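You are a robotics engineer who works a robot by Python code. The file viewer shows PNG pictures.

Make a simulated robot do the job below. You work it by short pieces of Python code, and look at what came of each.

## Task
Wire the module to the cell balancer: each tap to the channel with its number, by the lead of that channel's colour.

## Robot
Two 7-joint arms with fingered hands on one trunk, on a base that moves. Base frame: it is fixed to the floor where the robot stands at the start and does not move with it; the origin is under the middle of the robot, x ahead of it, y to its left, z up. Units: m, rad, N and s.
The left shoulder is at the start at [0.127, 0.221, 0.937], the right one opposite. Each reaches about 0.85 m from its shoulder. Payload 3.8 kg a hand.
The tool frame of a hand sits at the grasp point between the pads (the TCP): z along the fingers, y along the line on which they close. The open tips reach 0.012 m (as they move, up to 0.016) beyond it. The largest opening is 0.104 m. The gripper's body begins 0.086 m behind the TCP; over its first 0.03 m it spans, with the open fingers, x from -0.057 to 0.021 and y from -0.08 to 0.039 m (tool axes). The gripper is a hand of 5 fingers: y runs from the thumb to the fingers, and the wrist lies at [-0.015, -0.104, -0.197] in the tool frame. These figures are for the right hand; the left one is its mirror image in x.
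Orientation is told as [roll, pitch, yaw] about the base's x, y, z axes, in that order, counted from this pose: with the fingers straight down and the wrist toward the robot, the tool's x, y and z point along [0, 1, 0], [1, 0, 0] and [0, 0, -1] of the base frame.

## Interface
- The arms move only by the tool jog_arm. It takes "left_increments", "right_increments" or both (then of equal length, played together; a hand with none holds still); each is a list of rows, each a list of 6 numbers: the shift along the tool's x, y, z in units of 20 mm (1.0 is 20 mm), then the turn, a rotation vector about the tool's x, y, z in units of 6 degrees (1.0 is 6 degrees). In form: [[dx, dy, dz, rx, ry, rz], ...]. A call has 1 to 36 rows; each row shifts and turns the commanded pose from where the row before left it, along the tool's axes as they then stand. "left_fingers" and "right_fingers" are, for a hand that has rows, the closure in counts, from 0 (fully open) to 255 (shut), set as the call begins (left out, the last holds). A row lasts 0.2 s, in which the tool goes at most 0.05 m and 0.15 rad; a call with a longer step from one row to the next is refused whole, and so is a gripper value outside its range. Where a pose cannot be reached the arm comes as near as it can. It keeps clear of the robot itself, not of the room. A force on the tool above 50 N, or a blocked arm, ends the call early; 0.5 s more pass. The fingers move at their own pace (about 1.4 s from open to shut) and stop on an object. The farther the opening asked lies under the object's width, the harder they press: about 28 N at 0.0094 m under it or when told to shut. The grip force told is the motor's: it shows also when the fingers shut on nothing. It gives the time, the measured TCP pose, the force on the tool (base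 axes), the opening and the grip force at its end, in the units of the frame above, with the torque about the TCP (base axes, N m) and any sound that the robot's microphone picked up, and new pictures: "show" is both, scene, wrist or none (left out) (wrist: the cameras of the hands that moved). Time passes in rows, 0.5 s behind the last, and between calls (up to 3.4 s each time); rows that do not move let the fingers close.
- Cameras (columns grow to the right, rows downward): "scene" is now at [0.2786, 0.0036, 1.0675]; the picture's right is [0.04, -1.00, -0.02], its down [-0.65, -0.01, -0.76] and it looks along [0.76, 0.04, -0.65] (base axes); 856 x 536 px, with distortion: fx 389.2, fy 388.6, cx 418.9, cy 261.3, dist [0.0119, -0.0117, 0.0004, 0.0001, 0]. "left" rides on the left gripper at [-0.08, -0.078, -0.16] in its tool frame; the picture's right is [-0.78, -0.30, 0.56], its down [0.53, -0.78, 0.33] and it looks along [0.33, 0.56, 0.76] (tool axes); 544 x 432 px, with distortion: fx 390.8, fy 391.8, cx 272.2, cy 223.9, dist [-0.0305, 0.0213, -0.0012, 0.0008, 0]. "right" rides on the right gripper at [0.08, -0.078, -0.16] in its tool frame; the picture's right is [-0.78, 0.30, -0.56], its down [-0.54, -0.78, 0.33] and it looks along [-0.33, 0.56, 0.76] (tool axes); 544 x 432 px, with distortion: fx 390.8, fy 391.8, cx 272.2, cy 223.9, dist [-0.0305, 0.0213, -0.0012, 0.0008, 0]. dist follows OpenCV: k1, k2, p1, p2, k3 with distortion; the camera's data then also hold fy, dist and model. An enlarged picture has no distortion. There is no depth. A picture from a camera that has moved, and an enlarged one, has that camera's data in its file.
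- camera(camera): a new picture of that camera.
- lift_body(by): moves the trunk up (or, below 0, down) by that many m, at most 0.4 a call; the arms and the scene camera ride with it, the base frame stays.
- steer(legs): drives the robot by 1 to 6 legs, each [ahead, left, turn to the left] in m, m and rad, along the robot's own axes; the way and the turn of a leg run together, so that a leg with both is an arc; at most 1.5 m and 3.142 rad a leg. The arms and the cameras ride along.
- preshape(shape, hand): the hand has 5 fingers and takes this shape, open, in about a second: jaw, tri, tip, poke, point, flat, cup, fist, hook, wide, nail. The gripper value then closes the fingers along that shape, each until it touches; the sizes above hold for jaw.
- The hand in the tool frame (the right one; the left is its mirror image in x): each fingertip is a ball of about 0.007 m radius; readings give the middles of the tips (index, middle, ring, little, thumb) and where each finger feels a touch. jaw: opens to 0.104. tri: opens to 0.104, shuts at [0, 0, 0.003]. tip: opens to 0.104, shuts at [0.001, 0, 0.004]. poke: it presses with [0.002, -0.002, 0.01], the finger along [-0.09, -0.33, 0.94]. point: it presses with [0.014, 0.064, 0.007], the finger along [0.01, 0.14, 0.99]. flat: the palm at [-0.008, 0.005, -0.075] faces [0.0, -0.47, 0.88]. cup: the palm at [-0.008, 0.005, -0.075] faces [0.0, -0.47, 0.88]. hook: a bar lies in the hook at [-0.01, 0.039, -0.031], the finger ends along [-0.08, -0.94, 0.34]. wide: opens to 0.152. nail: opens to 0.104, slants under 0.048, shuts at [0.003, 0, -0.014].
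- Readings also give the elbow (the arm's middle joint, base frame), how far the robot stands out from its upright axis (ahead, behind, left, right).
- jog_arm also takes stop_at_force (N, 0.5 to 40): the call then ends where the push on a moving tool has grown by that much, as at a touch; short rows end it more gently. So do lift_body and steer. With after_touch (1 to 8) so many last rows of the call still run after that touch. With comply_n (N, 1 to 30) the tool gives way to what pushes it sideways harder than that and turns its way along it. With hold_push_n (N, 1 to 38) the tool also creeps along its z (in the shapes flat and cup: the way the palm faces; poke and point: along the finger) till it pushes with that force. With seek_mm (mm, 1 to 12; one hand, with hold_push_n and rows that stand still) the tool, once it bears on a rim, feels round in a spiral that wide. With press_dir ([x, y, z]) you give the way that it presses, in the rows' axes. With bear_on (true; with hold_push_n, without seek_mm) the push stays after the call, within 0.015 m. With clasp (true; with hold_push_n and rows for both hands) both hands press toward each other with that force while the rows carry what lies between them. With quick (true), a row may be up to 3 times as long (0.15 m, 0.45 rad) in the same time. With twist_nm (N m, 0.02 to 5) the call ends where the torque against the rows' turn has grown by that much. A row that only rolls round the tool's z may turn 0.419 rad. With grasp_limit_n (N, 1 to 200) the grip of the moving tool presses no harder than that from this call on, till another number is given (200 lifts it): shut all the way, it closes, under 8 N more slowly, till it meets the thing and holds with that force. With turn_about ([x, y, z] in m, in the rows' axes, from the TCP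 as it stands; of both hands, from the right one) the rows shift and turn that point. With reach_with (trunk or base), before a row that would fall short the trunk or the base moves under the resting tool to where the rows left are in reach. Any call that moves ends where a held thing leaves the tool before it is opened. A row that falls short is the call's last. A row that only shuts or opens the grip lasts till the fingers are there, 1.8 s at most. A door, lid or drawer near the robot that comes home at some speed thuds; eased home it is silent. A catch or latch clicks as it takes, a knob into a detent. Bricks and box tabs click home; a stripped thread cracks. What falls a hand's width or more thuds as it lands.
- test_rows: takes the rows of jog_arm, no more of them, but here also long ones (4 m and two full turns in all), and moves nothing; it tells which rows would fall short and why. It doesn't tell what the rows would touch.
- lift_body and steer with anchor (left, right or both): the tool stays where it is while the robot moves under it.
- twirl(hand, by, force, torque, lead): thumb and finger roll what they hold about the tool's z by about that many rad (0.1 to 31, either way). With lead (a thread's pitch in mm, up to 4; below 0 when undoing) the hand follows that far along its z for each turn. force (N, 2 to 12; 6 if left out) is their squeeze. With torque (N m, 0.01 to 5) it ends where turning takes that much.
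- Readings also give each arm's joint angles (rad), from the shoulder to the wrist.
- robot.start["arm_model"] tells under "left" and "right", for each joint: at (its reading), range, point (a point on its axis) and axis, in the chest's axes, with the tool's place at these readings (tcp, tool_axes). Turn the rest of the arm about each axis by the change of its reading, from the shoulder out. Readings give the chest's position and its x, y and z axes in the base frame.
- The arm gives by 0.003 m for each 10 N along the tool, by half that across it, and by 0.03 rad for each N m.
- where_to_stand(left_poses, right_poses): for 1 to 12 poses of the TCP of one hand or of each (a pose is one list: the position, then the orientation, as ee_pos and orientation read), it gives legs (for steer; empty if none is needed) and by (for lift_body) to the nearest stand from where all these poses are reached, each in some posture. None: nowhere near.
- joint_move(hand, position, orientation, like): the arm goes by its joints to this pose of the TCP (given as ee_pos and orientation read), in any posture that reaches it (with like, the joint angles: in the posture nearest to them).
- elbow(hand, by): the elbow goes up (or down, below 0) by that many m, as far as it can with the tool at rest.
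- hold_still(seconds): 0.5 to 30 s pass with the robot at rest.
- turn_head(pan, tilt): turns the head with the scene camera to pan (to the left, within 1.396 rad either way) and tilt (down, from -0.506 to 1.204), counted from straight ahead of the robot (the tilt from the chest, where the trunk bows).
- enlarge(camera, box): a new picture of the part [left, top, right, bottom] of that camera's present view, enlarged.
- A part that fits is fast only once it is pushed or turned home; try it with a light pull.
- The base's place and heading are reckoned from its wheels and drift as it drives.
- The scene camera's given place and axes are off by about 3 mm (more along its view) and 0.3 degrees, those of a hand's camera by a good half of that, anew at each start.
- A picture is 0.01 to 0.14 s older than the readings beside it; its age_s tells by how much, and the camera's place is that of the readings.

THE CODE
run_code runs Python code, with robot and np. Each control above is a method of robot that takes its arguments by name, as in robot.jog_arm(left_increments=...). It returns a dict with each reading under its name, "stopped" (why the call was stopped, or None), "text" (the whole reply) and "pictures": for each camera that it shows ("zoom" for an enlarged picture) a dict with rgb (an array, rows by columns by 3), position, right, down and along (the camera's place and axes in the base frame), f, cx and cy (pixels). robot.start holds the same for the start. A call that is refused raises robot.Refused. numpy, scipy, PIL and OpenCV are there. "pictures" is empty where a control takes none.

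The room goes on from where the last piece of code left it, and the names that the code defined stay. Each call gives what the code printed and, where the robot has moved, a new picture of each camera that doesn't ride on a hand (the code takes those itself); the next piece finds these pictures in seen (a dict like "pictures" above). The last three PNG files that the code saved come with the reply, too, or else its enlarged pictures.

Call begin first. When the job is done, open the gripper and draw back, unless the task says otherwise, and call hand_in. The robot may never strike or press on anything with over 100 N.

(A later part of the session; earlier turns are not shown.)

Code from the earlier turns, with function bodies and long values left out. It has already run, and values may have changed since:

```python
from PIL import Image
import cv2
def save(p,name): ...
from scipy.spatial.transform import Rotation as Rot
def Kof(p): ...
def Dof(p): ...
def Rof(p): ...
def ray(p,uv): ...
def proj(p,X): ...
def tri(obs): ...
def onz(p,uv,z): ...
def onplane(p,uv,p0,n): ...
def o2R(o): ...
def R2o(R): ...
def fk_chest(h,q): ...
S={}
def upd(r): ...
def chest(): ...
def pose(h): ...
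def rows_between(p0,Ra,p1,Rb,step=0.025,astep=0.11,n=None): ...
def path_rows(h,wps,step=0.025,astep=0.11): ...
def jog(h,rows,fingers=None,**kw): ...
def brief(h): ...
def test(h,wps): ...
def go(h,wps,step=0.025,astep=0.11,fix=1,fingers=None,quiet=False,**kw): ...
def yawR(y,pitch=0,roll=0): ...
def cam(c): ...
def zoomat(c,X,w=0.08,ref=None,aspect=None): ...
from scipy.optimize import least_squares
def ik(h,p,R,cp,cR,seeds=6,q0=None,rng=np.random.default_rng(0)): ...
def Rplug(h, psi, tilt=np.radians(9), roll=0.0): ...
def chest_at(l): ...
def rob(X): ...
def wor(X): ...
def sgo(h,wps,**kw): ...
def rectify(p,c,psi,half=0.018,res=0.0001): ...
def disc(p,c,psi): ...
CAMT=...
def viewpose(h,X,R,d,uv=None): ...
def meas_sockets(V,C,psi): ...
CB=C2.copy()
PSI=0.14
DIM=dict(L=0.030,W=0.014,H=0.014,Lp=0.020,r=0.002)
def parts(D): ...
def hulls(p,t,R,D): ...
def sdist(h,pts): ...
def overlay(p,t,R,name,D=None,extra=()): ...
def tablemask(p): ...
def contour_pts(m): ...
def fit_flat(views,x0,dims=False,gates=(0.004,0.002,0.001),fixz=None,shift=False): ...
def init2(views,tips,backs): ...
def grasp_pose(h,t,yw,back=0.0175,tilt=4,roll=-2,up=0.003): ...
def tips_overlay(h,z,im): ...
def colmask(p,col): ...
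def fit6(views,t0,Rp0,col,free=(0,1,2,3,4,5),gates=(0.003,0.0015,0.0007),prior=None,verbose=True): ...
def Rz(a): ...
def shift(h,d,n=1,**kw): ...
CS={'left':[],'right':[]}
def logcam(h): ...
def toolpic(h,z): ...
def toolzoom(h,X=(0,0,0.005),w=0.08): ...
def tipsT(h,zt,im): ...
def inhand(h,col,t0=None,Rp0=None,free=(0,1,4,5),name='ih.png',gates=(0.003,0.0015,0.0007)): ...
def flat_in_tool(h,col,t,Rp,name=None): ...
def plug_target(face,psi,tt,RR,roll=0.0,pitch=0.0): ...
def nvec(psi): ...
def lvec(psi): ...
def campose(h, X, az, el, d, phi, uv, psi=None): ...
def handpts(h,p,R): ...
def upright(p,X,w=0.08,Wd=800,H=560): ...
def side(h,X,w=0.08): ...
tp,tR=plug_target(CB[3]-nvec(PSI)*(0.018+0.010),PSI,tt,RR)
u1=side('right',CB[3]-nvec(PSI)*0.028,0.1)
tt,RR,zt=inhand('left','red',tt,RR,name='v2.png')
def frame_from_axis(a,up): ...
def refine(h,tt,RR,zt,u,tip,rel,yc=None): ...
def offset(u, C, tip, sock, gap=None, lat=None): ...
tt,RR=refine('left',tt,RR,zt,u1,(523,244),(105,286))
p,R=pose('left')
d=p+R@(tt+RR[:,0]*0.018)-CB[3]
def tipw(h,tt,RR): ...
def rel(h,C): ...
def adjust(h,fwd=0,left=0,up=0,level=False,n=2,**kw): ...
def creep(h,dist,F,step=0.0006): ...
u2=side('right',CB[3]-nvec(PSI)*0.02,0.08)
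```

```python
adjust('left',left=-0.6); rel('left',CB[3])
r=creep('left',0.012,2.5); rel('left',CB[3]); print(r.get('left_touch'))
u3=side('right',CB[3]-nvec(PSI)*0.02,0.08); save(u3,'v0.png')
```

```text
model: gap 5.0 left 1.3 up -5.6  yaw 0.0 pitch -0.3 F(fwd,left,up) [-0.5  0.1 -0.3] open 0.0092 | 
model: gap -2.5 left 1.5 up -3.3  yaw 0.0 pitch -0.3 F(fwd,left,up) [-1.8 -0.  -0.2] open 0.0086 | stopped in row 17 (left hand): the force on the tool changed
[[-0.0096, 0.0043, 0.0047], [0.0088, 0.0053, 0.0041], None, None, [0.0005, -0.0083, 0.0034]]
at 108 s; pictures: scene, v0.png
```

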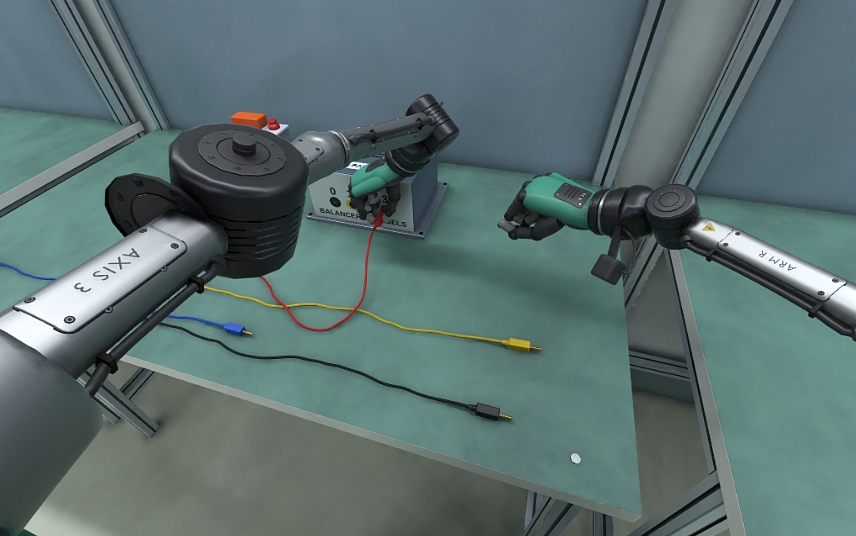

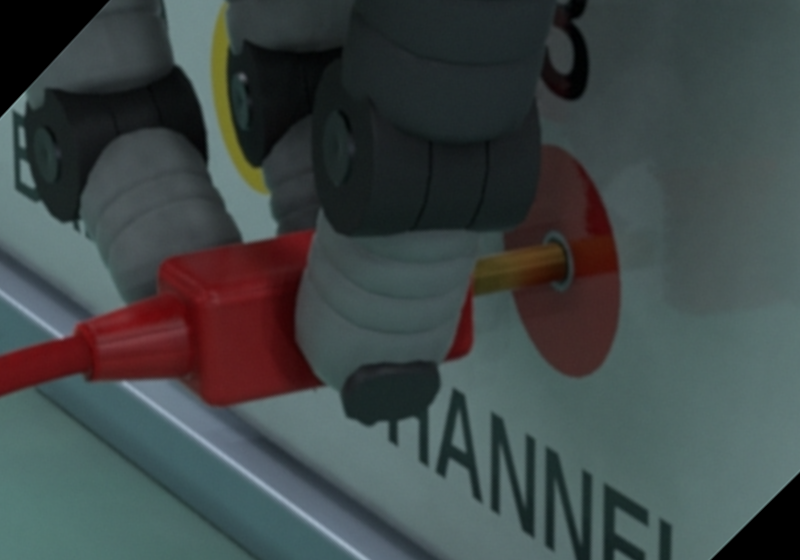

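```python
for i in range(2):
    r=creep('left',0.003,9,step=0.0005); rel('left',CB[3]); print(r.get('left_touch'))
    u3=side('right',CB[3]-nvec(PSI)*0.02,0.08); save(u3,'v%d.png'%i)
    if r['stopped']: break
```

```text
model: gap -5.1 left 1.7 up -3.2  yaw -0.0 pitch -0.3 F(fwd,left,up) [-3.9 -0.6  1.7] open 0.0068 | 
[[-0.009, 0.0044, 0.0036], [0.0093, 0.0054, 0.0043], None, None, [0.0003, -0.0082, 0.0027]]
model: gap -7.7 left 2.1 up -2.8  yaw -0.0 pitch -0.3 F(fwd,left,up) [-5.4 -1.5  0.7] open 0.0067 | 
[[-0.0077, 0.0038, 0.0043], [0.0085, 0.0059, 0.0039], None, None, [0.0012, -0.0081, 0.0021]]
at 111 s; pictures: scene, v0.png, v1.png
```

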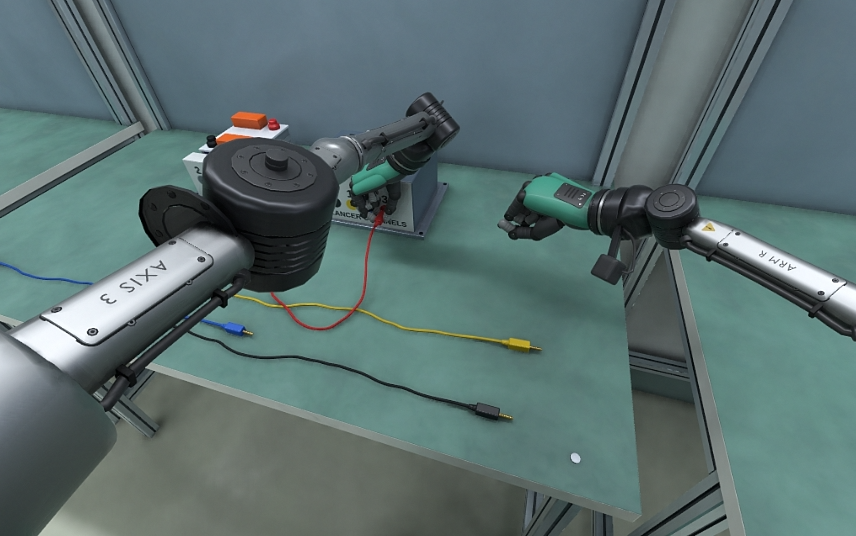

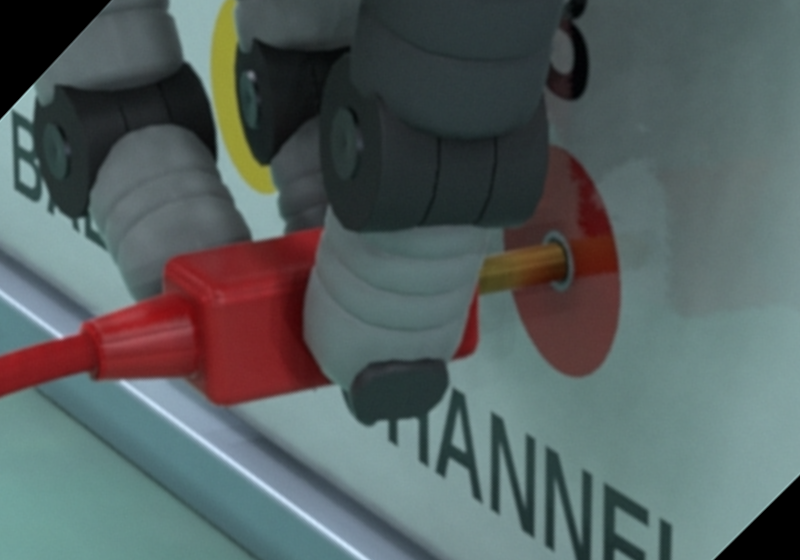

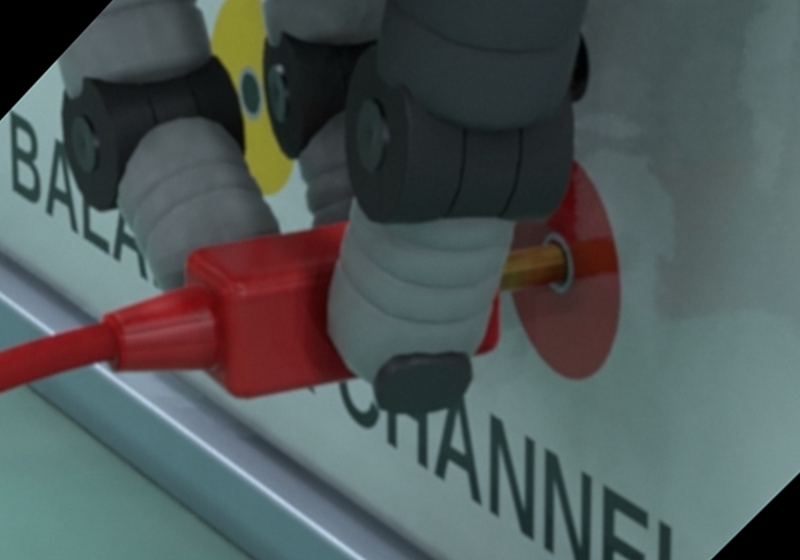

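```python
for i in range(3):
    r=creep('left',0.003,5,step=0.0005); rel('left',CB[3]); print(r.get('left_touch'))
    u3=side('right',CB[3]-nvec(PSI)*0.02,0.08); save(u3,'v%d.png'%i)
    if r['stopped']: break
print(S['left_joint angles'])
```

```text
model: gap -8.8 left 1.9 up -3.7  yaw -0.1 pitch -0.3 F(fwd,left,up) [-5.3 -2.4  0.6] open 0.0072 | 
[[-0.008, 0.0031, 0.0039], [0.0089, 0.0049, 0.0039], None, None, [-0.0002, -0.0092, 0.0028]]
model: gap -8.5 left 1.5 up -2.4  yaw -0.0 pitch -0.3 F(fwd,left,up) [-2.8 -0.6  1.9] open 0.0073 | 
[[-0.0089, 0.004, 0.0038], [0.0088, 0.0044, 0.0042], None, None, [0.0001, -0.0074, 0.0037]]
model: gap -9.5 left 1.8 up -3.2  yaw -0.0 pitch -0.3 F(fwd,left,up) [-3.8 -1.7 -0.3] open 0.0071 | 
[[-0.0096, 0.0034, 0.0035], [0.0088, 0.0065, 0.0041], None, None, [0.0005, -0.0076, 0.0028]]
[1.578, 0.026, -2.007, 0.225, 1.328, -1.536, 1.88]
at 116 s; pictures: scene, v0.png, v1.png, v2.png
```

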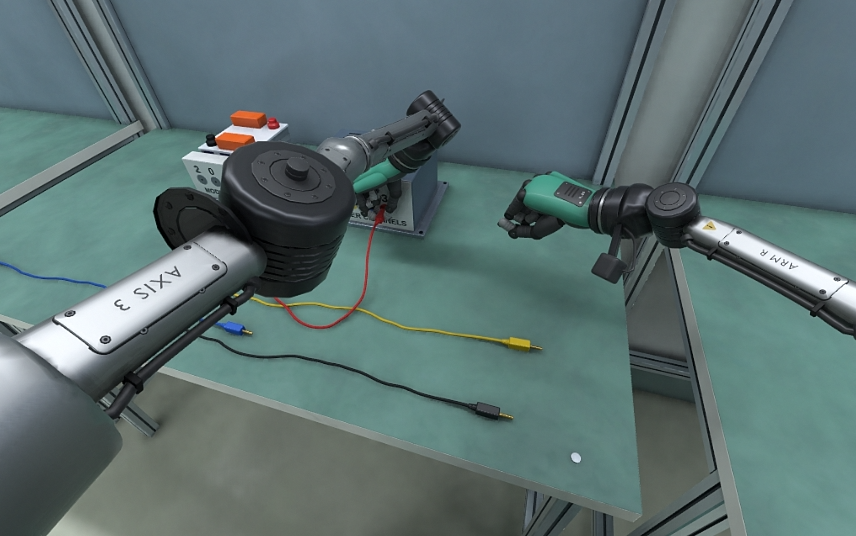

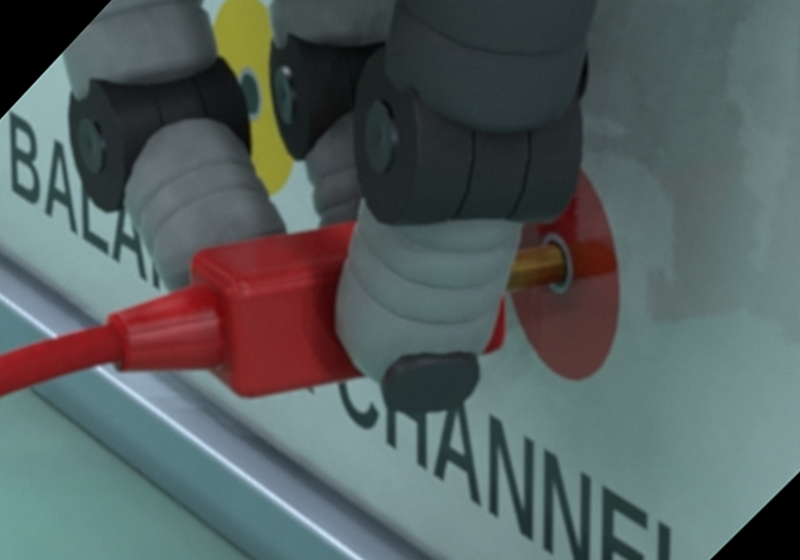

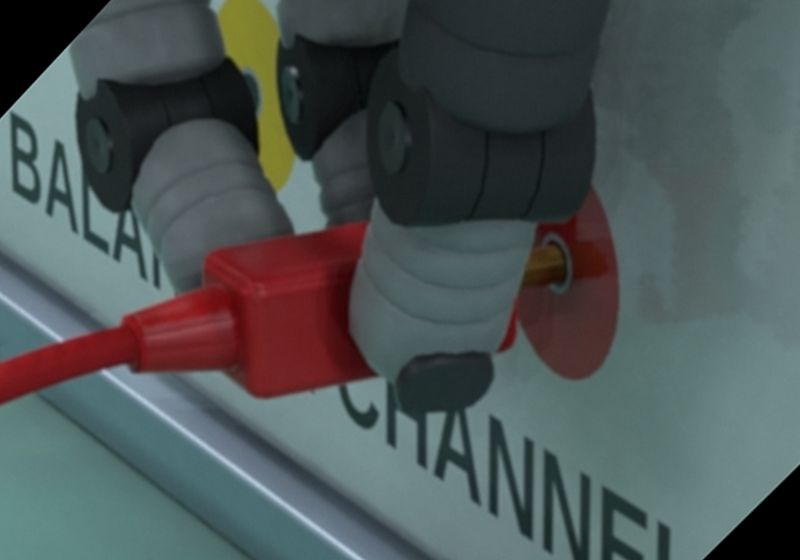

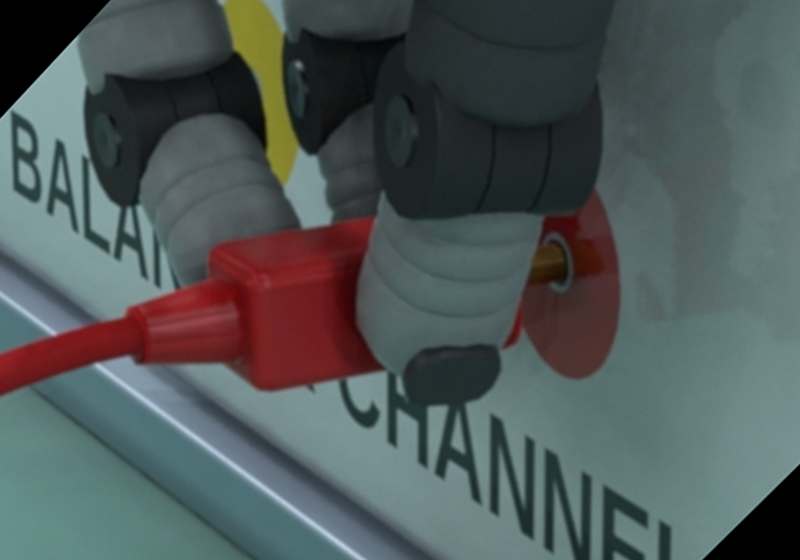

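```python
p,R=pose('left'); Pfree=p.copy()
r=jog('left',[[0]*6]*4,fingers=200); rel('left',CB[3]); print(r['text'][-300:])
u3=side('right',CB[3]-nvec(PSI)*0.02,0.08); save(u3,'v0.png')
shift('left',-nvec(PSI)*0.005,n=2)
shift('left',-nvec(PSI)*0.015+[0,0,0.04],n=4); brief('left')
r=upd(robot.lift_body(by=-0.07,anchor='both')); brief('left'); brief('right'); print(S['left_joint angles'],S['chest position'],S['left_elbow'])
u4=side('right',CB[3]-nvec(PSI)*0.02,0.08); save(u4,'v1.png')
```

```text
model: gap -9.9 left 1.9 up -3.5  yaw 0.1 pitch -0.2 F(fwd,left,up) [ 0.4  0.6 -0.1] open 0.0191 | 
0.0, 0.0]
trunk travel left (down, up): [-0.249, 0.208]
robot x, y, heading: [0.3119, -0.7273, 0.146]
stands out: [0.701, 0.38, 0.352, 0.41]
chest position: [0.315, -0.7235, 1.1773]
chest axes: [[0.9826, 0.1462, -0.1143], [-0.1471, 0.9891, 0.0], [0.1131, 0.0168, 0.9934]]
head pan, tilt: [0.3, 0.651]
left p [ 0.9135 -0.3506  0.919 ] o(deg) [ -1.3  -1.3 101.1] F [-0.1, -0.5, 0.2] open 0.0191 grip 0.1 stop None
left p [ 0.9137 -0.3501  0.9203] o(deg) [ -1.3  -1.2 101.1] F [0.4, 0.3, -0.3] open 0.0191 grip 0.0 stop None
right p [ 0.9339 -0.5951  0.9234] o(deg) [ -9.7 -32.   80.8] F [-1.3, 0.3, 0.0] open 0.0002 grip 0.1 stop None
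[2.004, 0.415, -1.962, 1.011, 1.339, -1.787, 2.129] [0.3389, -0.7208, 1.1027] [0.6011, -0.3621, 1.1502]
at 122 s; pictures: scene, v0.png, v1.png
```

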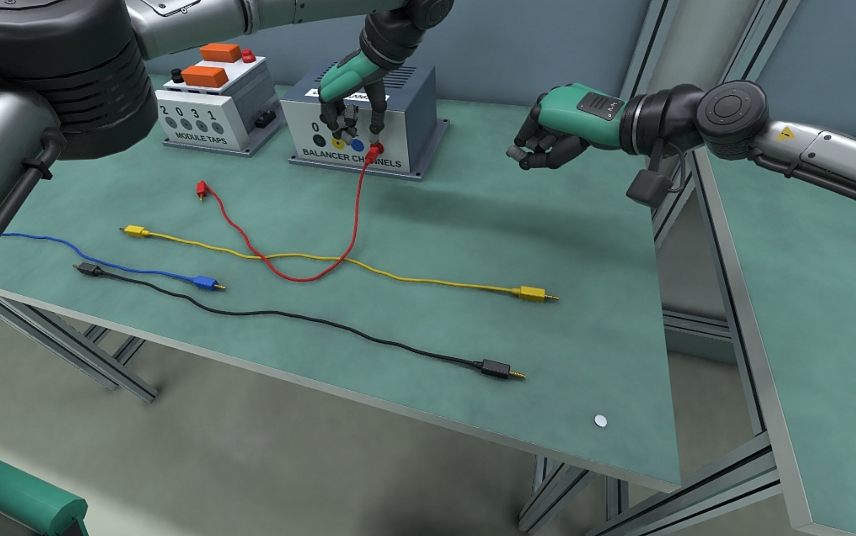

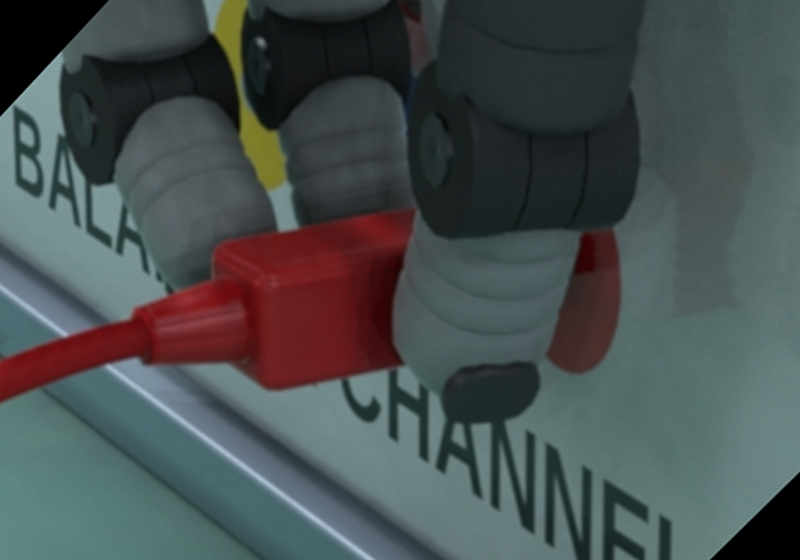

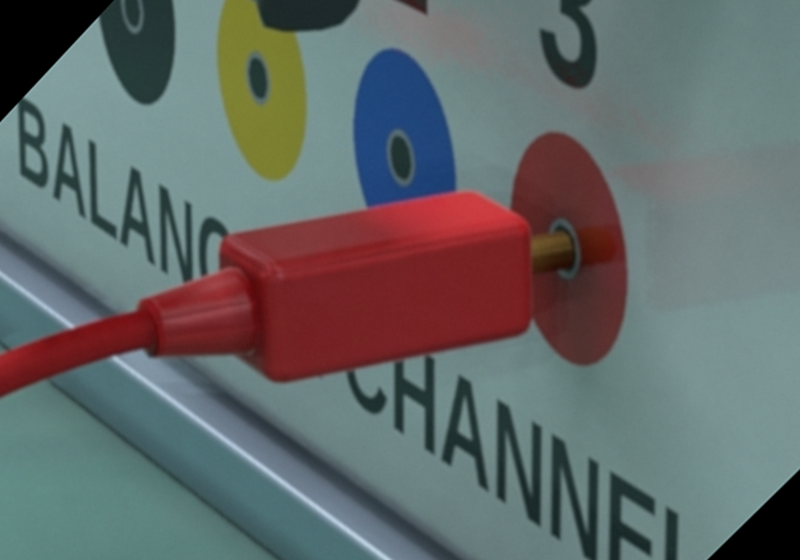

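```python
Gw=Pfree+R@np.array([0,-0.0016,0.006])-nvec(PSI)*0.004
print('G rel socket',Rz(PSI).T@(Gw-CB[3])*1000)
gR=Rplug('left',PSI,np.radians(10),0); gp=Gw-gR@np.array([0,-0.0012,0.0035])
sgo('left',[(gp+[0,0,0.025],gR)],fix=0,fingers=200)
go('left',[(gp,gR)],step=0.004,fix=0,stop_at_force=3)
u4=side('right',CB[3]-nvec(PSI)*0.02,0.08); save(u4,'v0.png'); print(gp,S['left_joint angles'])
zt,z=toolzoom('left',(-0.005,0,0.005)); save(z,'v1.png')
```

```text
G rel socket [-26.4941   0.7244  -2.3298]
left p [ 0.9308 -0.3507  0.9031] o(deg) [-10.1   0.2  98. ] F [0.1, -0.3, 0.2] open 0.0191 grip 0.0 stop None
left p [ 0.9259 -0.3496  0.8741] o(deg) [-10.   -0.3  98. ] F [0.1, -0.6, -0.1] open 0.0191 grip 0.1 stop None
[ 0.928  -0.3499  0.8771] [1.948, 0.506, -1.967, 1.183, 1.222, -1.623, 2.293]
at 125 s; pictures: scene, v0.png, v1.png
```

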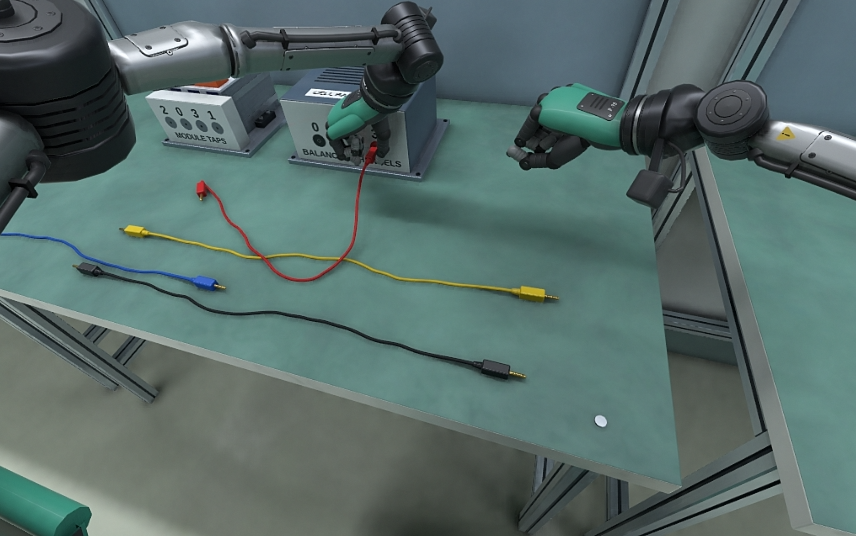

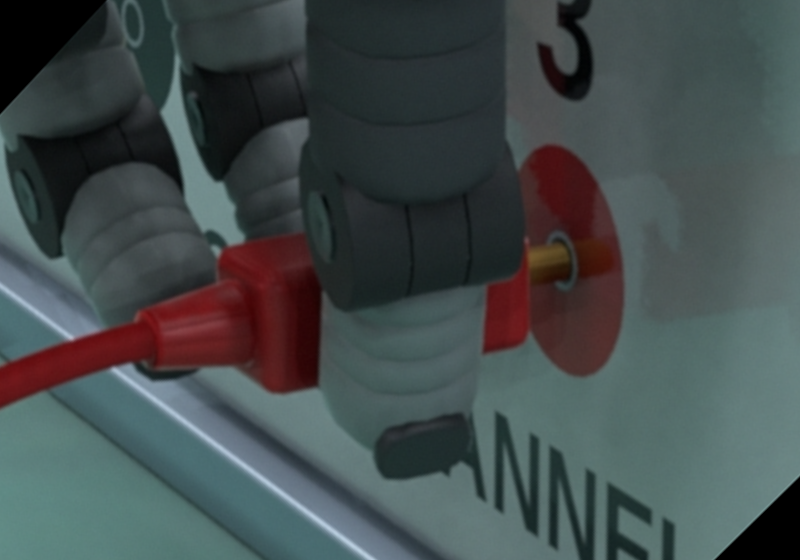

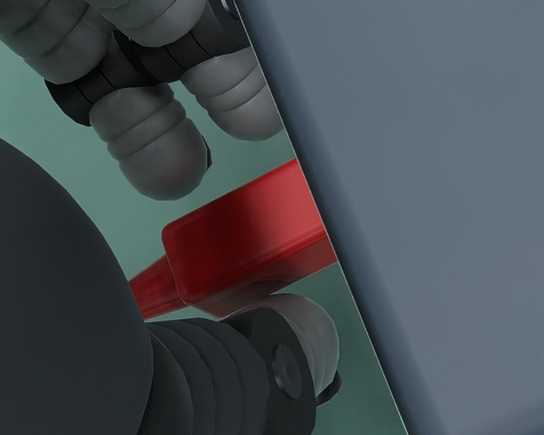

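```python
for h in CS:
    a=np.array([c[0] for c in CS[h]]); print(h,len(a),a.mean(0),a.std(0))
Rm=Rot.from_matrix(np.array([c[1] for c in CS['left']])); print(Rm.mean().as_matrix(), (Rm.mean().inv()*Rm).as_rotvec().std(0))
# filtered pose
EST={}
def rawpose(h): return np.array(S[h+'_ee_pos']),o2R(S[h+'_orientation'])
def reset(h):
    p,R=rawpose(h); c=cam(h); p2=np.array(c['position'])-R@CAMT[h][0]
    EST[h]=[(p+p2)/2,R,0.7]
def pose(h): return EST[h][0].copy(),EST[h][1].copy()
def fuse(h,q=0.08):
    p,R,v=EST[h]; pm,Rm=rawpose(h); v+=q
    if np.linalg.norm(pm-p)>0.006 or Rot.from_matrix(R.T@Rm).magnitude()>0.03: reset(h); return
    k=v/(v+1); EST[h]=[p+k*(pm-p),R@Rot.from_rotvec(0.5*Rot.from_matrix(R.T@Rm).as_rotvec()).as_matrix(),v*(1-k)]
def jog(h,rows,fingers=None,**kw):
    a={h+'_increments':rows}
    if fingers is not None: a[h+'_fingers']=int(fingers)
    r=upd(robot.jog_arm(**a,**kw))
    p,R,v=EST[h]; p0=p.copy()
    for w in rows:
        p=p+R@np.array(w[:3])*0.02; R=R@Rot.from_rotvec(np.array(w[3:])*np.radians(6)).as_matrix()
    if r['stopped'] or 'hold_push_n' in kw or 'out of reach' in r['text']:
        if 'out of reach' in r['text']: print([l for l in r['text'].split('\n') if 'out of reach' in l])
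        reset(h)
    else:
        EST[h]=[p,R,v]; fuse(h,0.05+min(0.3,np.linalg.norm(p-p0)*3))
    return r
reset('left');reset('right')
print(pose('left')[0],gp)
L=[]
for d in [0.001,0.001,0.0005]:
    shift('left',nvec(PSI)*d+[0,0,d]); L.append(rawpose('left')[0]); print(rawpose('left')[0],pose('left')[0])
u4=side('right',CB[3]-nvec(PSI)*0.02,0.08); save(u4,'v0.png')
zt,z=toolzoom('left',(-0.005,0,0.005)); save(z,'v1.png')
```

```text
left 13 [-0.0802 -0.0777 -0.1603] [0.0006 0.001  0.0004]
right 1 [ 0.079  -0.0766 -0.1609] [0. 0. 0.]
[[-0.7758  0.5349  0.3347]
 [-0.2955 -0.7767  0.5563]
 [ 0.5575  0.3327  0.7606]] [0.0009 0.0016 0.0007]
[ 0.926  -0.3492  0.8747] [ 0.928  -0.3499  0.8771]
[ 0.9284 -0.3485  0.8758] [ 0.9276 -0.3488  0.8757]
[ 0.9287 -0.3485  0.8761] [ 0.9286 -0.3486  0.8765]
[ 0.9296 -0.3501  0.877 ] [ 0.9293 -0.349   0.877 ]
at 127 s; pictures: scene, v0.png, v1.png
```

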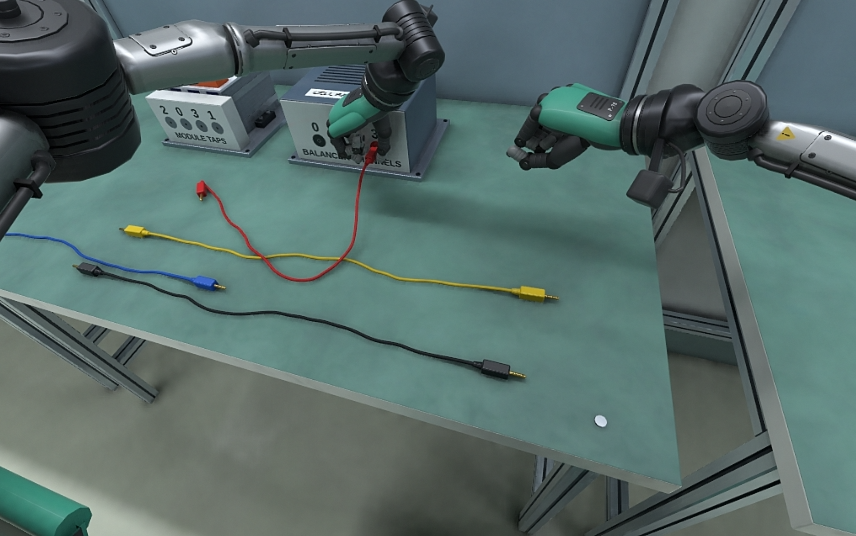

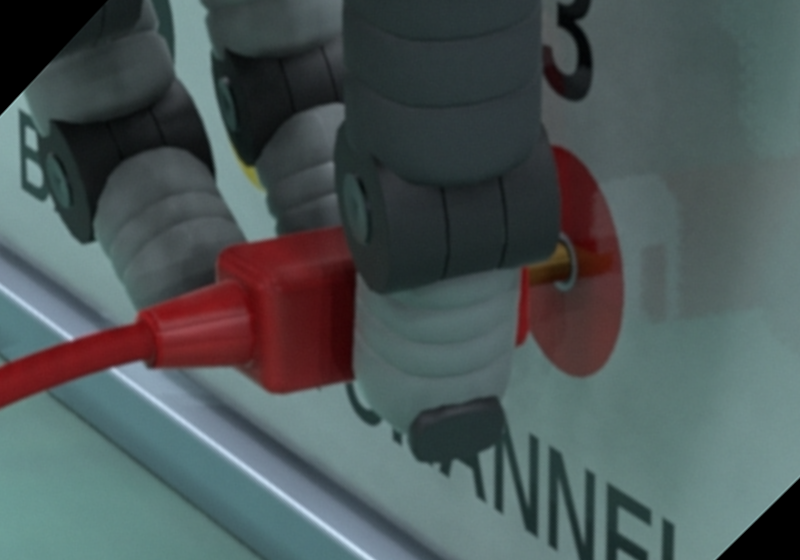

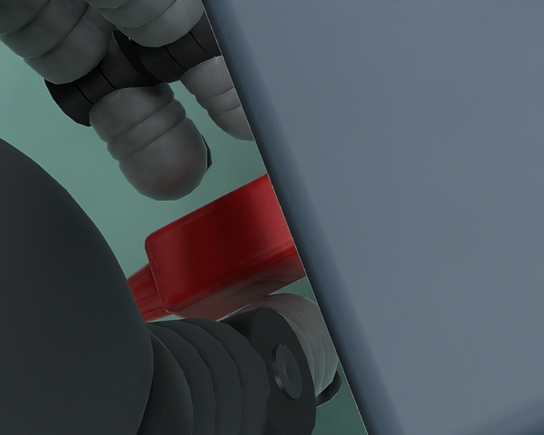

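```python
CAMT['left']=(np.array([-0.0802,-0.0778,-0.1602]),Rm.mean().as_matrix())
M=np.diag([-1,1,1.]); Rl=CAMT['left'][1]; CAMT['right']=(M@CAMT['left'][0],M@Rl@np.diag([-1,1,1.]))
def fitpts(zt,t0,Rp,pts,free=(0,1)):
    pts=np.array(pts,float);free=list(free)
    def f(x):
        v=np.zeros(3);v[free]=x
        return np.min([sdist(h,pts) for h in hulls(zt,t0+Rp@v/1000,Rp,DIM)[:1]],0)
    s=least_squares(f,np.zeros(len(free)));v=np.zeros(3);v[free]=s.x;print(s.fun.round(1));return t0+Rp@v/1000
p,R=pose('left'); Rp=R.T@Rz(PSI); t0=np.array([0,-0.0016,0.0035])+Rp[:,0]*0.017
zt=toolpic('left',z)
t2=fitpts(zt,t0,Rp,[(146,243),(170,220),(220,197),(260,178),(153,285),(290,282)]); print(t2*1000,(t2-Rp[:,0]*(t2@Rp[:,0]))*1000,t2@Rp[:,0])
Image.fromarray(tipsT('left',zt,overlay(zt,t2,Rp,None))).save('v1.png')
```

```text
[-2.6  1.6 -0.5 -1.7  2.1 -1.7]
[-15.982   -1.2036   6.3278] [ 0.5995 -1.217   3.396 ] 0.016838676638537584
at 127 s; pictures: v1.png
```

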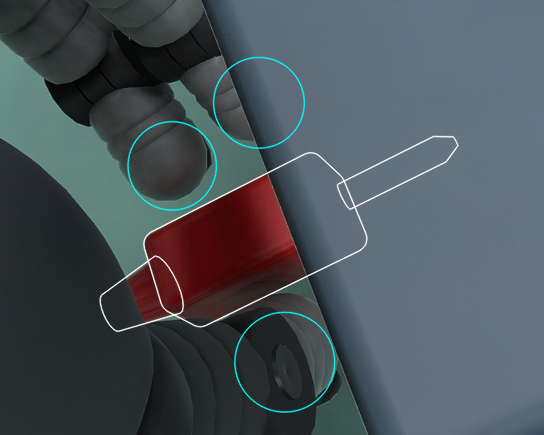

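```python
def st(h,r=None):
    p,R=pose(h); print('tcp',p,'F(fwd,left,up)',(Rz(PSI).T@np.array(S[h+'_wrist_force'])).round(1),'open',S[h+'_opening'],'grip',S[h+'_grip_force'],'|',(S['stopped'] or '')[:70], '\n   touch',None if r is None else r.get(h+'_touch'))
shift('left',-nvec(PSI)*0.0015)
r=jog('left',[[0]*6]*5,fingers=255,grasp_limit_n=8); st('left',r)
r=creep('left',0.011,11,step=0.0005); st('left',r)
u4=side('right',CB[3]-nvec(PSI)*0.02,0.08); save(u4,'v0.png'); print(r['text'][-700:])
```

```text
tcp [ 0.9278 -0.3485  0.8771] F(fwd,left,up) [ 2.1 -2.5  0.6] open 0.0072 grip 8.3 |  
   touch [[-0.009, 0.0035, 0.004], [0.0092, 0.0044, 0.0035], None, None, [0.0, -0.0091, 0.0033]]
tcp [ 0.9383 -0.3475  0.8773] F(fwd,left,up) [-3.8 -0.8 -0.7] open 0.0052 grip 7.6 |  
   touch [[-0.0082, 0.0044, 0.0026], [0.0095, 0.0037, 0.0031], None, None, [-0.0013, -0.0089, 0.0031]]
, -0.02]
right_opening: 0.0002
right_grip_force: 0.1
right_shape: fist
right_fingertips: [[0.0052, -0.0049, -0.0579], [-0.0101, -0.007, -0.0569], [-0.024, -0.0103, -0.0616], [-0.0375, -0.0108, -0.0668], [0.0205, 0.0174, -0.0197]]
right_joint angles: [1.613, 0.621, -1.522, 1.468, -0.988, 0.401, 2.225]
right_elbow: [0.6805, -1.0404, 1.0566]
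left joints allow a turn about the tool's z of: [1.745, -0.524]
trunk travel left (down, up): [-0.179, 0.278]
robot x, y, heading: [0.3121, -0.7273, 0.144]
stands out: [0.692, 0.38, 0.405, 0.436]
chest position: [0.3392, -0.7206, 1.1025]
chest axes: [[0.9692, 0.1439, -0.1998], [-0.1469, 0.9892, 0.0001], [0.1976, 0.0293, 0.9798]]
head pan, tilt: [0.3, 0.651]
at 135 s; pictures: scene, v0.png
```

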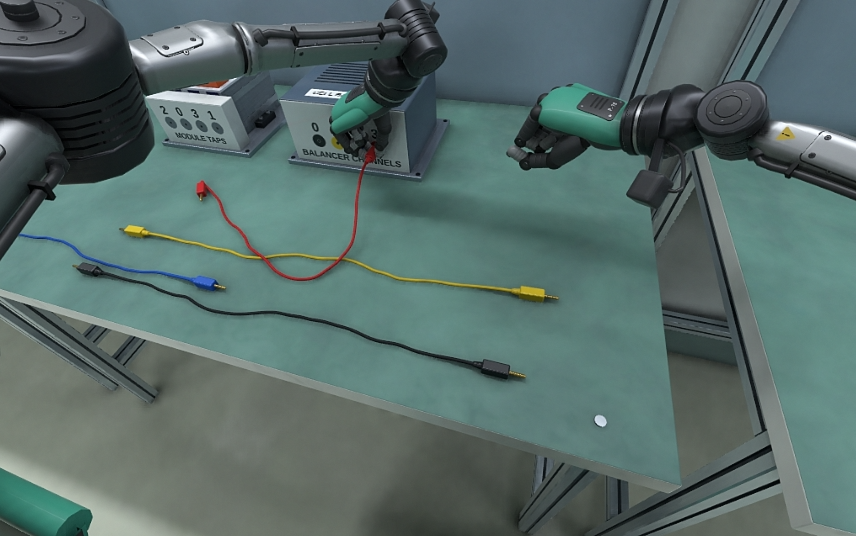

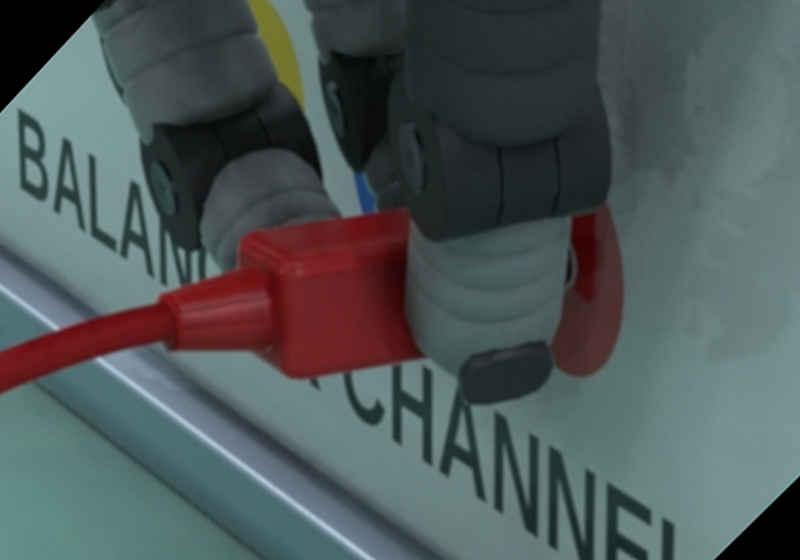

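```python
r=jog('left',[[0]*6]*4,fingers=200); st('left',r)
shift('left',-nvec(PSI)*0.006,n=2)
shift('left',-nvec(PSI)*0.03+[0,0,0.045],n=4)
u4=side('right',CB[3]-nvec(PSI)*0.02,0.08); save(u4,'v0.png')
upd(robot.preshape(shape='tip',hand='left')); r=jog('left',[[0]*6]*6,fingers=208); st('left',r); print(S['left_fingertips'])
CB0=CB.copy(); CB=CB0+lvec(PSI)*0.0012+[0,0,-0.0023]
gR=Rplug('left',PSI,np.radians(10),0); gp=CB[3]-nvec(PSI)*0.0445-gR@np.array([0,-0.0012,0.0035])
sgo('left',[(gp+[0,0,0.02],gR)],fix=0)
go('left',[(gp,gR)],step=0.004,fix=0,stop_at_force=3)
u4=side('right',CB[3]-nvec(PSI)*0.03,0.08); save(u4,'v1.png')
zt,z=toolzoom('left',(-0.005,0,0.005)); save(z,'v2.png')
```

```text
tcp [ 0.9383 -0.3474  0.8776] F(fwd,left,up) [-3.6  1.3  0.7] open 0.0224 grip 0.0 |  
   touch [[-0.0145, 0.02, 0.0053], None, None, None, None]
tcp [ 0.9032 -0.3515  0.9229] F(fwd,left,up) [-0.1 -0.5  1. ] open 0.0161 grip 0.1 |  
   touch None
[[0.0007, 0.0164, 0.0042], [0.0093, -0.0041, -0.0471], [0.0254, -0.0072, -0.055], [0.0364, -0.0083, -0.0612], [0.0001, -0.0177, 0.0031]]
left p [ 0.9101 -0.3517  0.897 ] o(deg) [-10.    0.2  98.1] F [-1.3, 0.2, 0.3] open 0.0161 grip 0.0 stop None
left p [ 0.9097 -0.3523  0.8772] o(deg) [-10.    0.2  98.1] F [-0.1, 0.0, -0.2] open 0.0161 grip 0.1 stop None
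at 145 s; pictures: scene, v0.png, v1.png, v2.png
```

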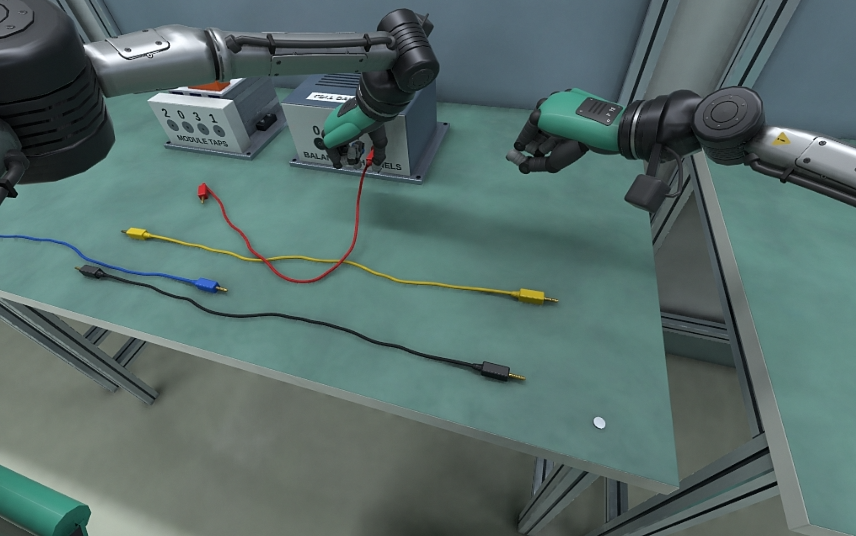

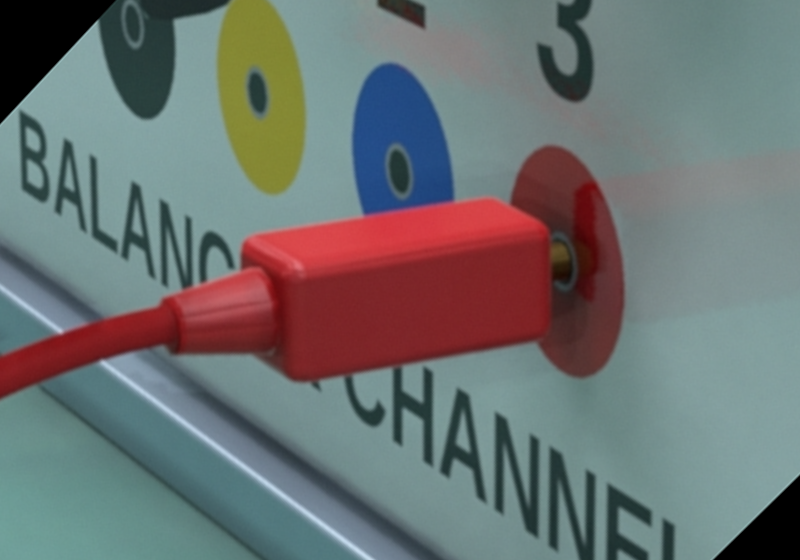

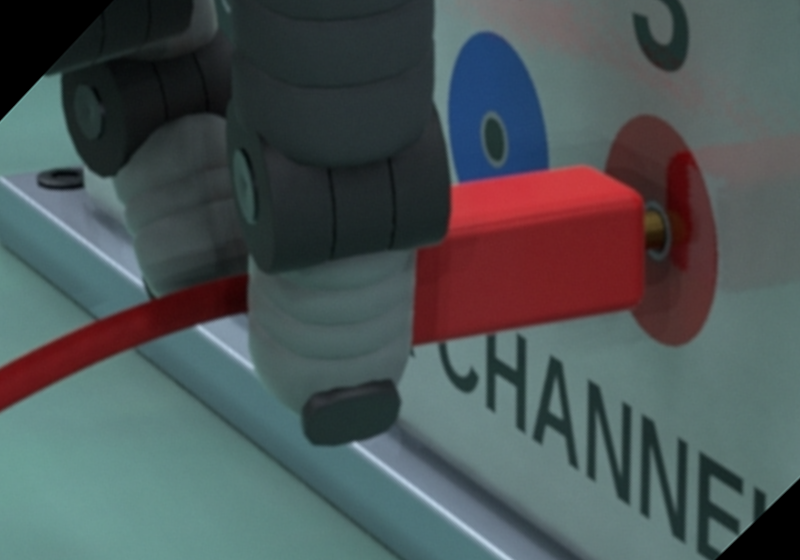

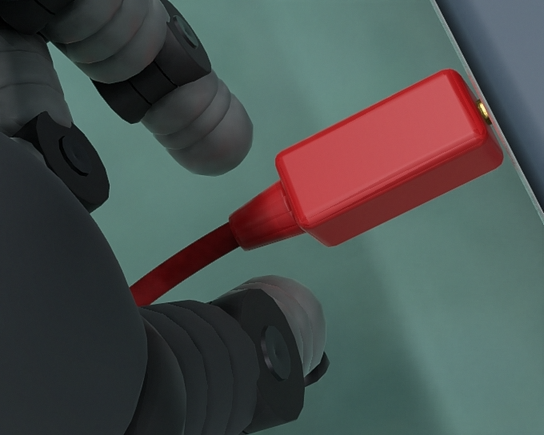

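```python
p,R=pose('left'); Rp=R.T@Rz(PSI); t0=np.array([0,-0.0012,0.0035])+Rp[:,0]*0.039
t2,R2=fit6([zt],t0,Rp,'red',free=(0,1,5)); print('face along',t2@Rp[:,0],'axis at x=0',(t2-R2[:,0]*t2[0]/R2[0,0])*1000)
Image.fromarray(tipsT('left',zt,overlay(zt,t2,R2,None))).save('v0.png')
r=jog('left',[[0]*6]*5,fingers=255,grasp_limit_n=6); st('left',r); print(S['left_fingertips'])
u4=side('right',CB[3]-nvec(PSI)*0.03,0.08); save(u4,'v1.png')
```

```text
fit6 [-0.0387 -0.0004  0.0103] axis [-0.9848 -0.0128  0.1734] rms 0.203 309
face along 0.03989038161706437 axis at x=0 [0.     0.1489 3.4979]
tcp [ 0.9094 -0.3527  0.8773] F(fwd,left,up) [-1.3 -0.8 -0.4] open 0.0 grip 6.1 |  
   touch [[-0.002, 0.0035, 0.0044], None, None, None, [-0.0012, -0.0041, 0.0044]]
[[-0.001, 0.0069, 0.0055], [0.0091, -0.0032, -0.0566], [0.0248, -0.0072, -0.0621], [0.0368, -0.0068, -0.068], [0.0006, -0.0089, 0.0033]]
at 147 s; pictures: scene, v0.png, v1.png
```

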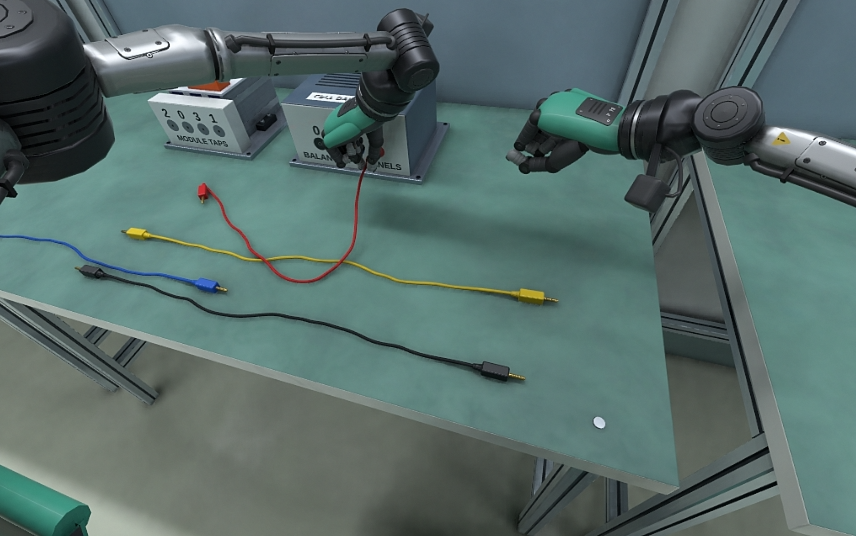

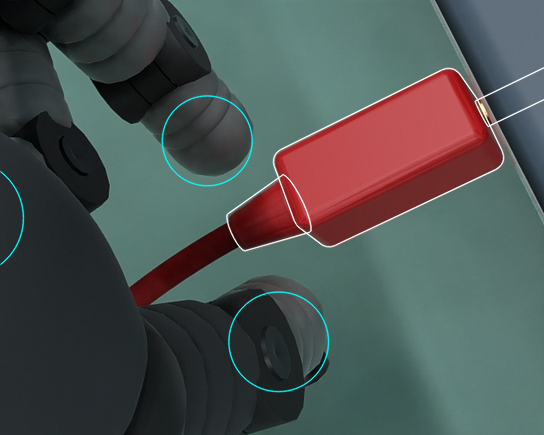

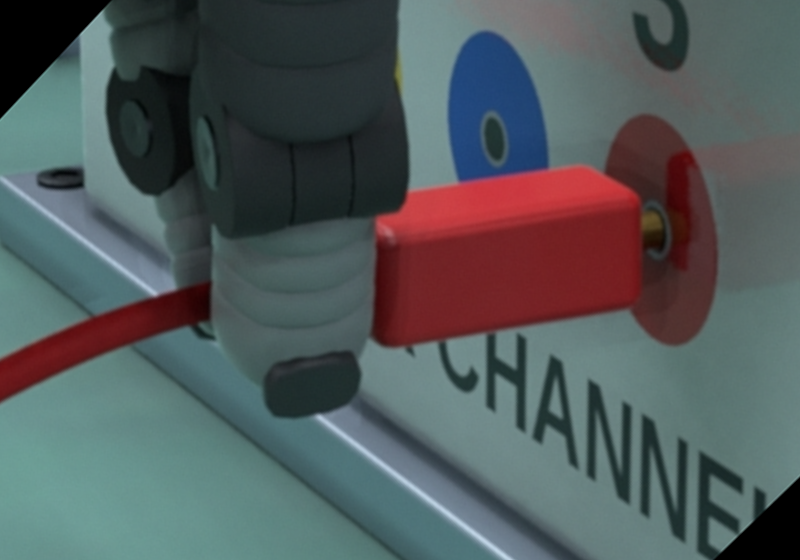

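```python
r=creep('left',0.013,12,step=0.0005); st('left',r); print(S['left_fingertips'])
u4=side('right',CB[3]-nvec(PSI)*0.02,0.08); save(u4,'v1.png')
zt,z=toolzoom('left',(-0.005,0,0.005)); save(z,'v2.png')
print([k for k in r.keys() if 'left' not in k and 'right' not in k])
```

```text
tcp [ 0.9135 -0.353   0.8777] F(fwd,left,up) [-6.1 -1.7 -0.6] open 0.0 grip 5.6 | stopped in row 23 (left hand): the force on the tool changed by as muc 
   touch [[-0.0026, 0.0035, 0.0039], None, None, None, [0.0025, -0.0037, 0.0022]]
[[-0.0006, 0.0088, 0.0049], [0.0094, -0.0018, -0.0577], [0.0244, -0.0047, -0.0651], [0.0366, -0.0056, -0.0717], [0.0038, -0.0087, 0.0029]]
['stopped', 'text', 'clock', 'robot x, y, heading', 'stands out', 'chest position', 'chest axes', 'head pan, tilt', 'pictures']
at 152 s; pictures: scene, v1.png, v2.png
```

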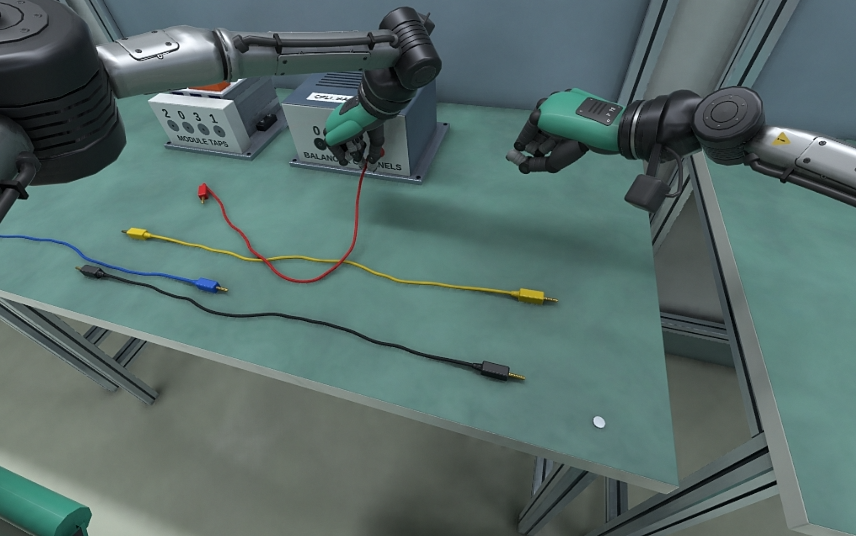

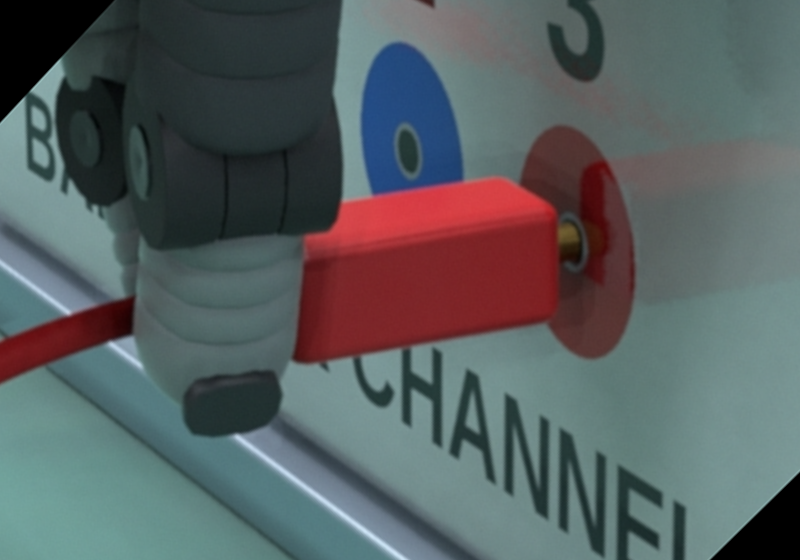

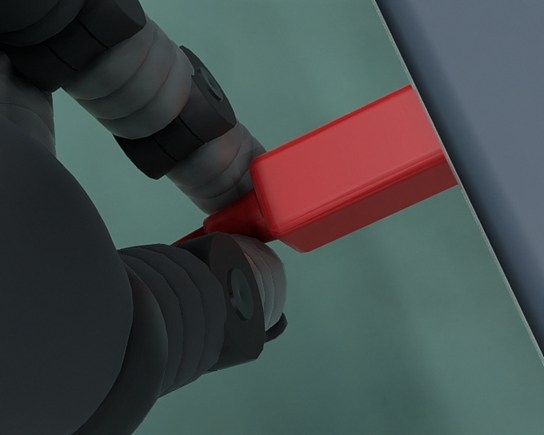

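```python
shift('left',lvec(PSI)*0.0008,fingers=255,grasp_limit_n=9); st('left',r)
for i in range(3):
    r=shift('left',nvec(PSI)*0.0025,n=5); st('left',r); print(S['left_fingertips'])
    u4=side('right',CB[3]-nvec(PSI)*0.02,0.08); save(u4,'v%d.png'%i)
    if -np.dot(S['left_wrist_force'],nvec(PSI))>20: break
```

```text
tcp [ 0.9134 -0.3526  0.8777] F(fwd,left,up) [-7.5 -2.1 -0.8] open 0.0 grip 8.4 |  
   touch [[-0.0026, 0.0035, 0.0039], None, None, None, [0.0025, -0.0037, 0.0022]]
tcp [ 0.9157 -0.3527  0.8776] F(fwd,left,up) [-12.9  -2.7   0.3] open 0.0 grip 8.8 |  
   touch [[-0.0038, 0.0045, 0.0045], None, None, None, [0.0029, -0.003, 0.0031]]
[[-0.0026, 0.0077, 0.0049], [0.0094, -0.0018, -0.0577], [0.025, -0.0036, -0.0654], [0.0366, -0.0056, -0.0717], [0.0044, -0.0092, 0.004]]
tcp [ 0.9171 -0.3521  0.8775] F(fwd,left,up) [-17.3  -2.8   0.5] open 0.0 grip 8.9 |  
   touch [[-0.005, 0.0043, 0.0028], None, None, None, [0.0027, -0.0027, 0.0032]]
[[-0.0026, 0.0077, 0.0049], [0.0094, -0.0018, -0.0577], [0.025, -0.0036, -0.0654], [0.0366, -0.0056, -0.0717], [0.0053, -0.0091, 0.0028]]
tcp [ 0.9183 -0.3518  0.8775] F(fwd,left,up) [-18.   -2.2   0.2] open 0.0 grip 9.0 |  
   touch [[-0.0029, 0.0051, 0.0027], None, None, None, [0.004, -0.003, 0.0029]]
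[[-0.0026, 0.0077, 0.0049], [0.0094, -0.0018, -0.0577], [0.025, -0.0036, -0.0654], [0.0366, -0.0056, -0.0717], [0.0052, -0.0079, 0.0026]]
at 157 s; pictures: scene, v0.png, v1.png, v2.png
```

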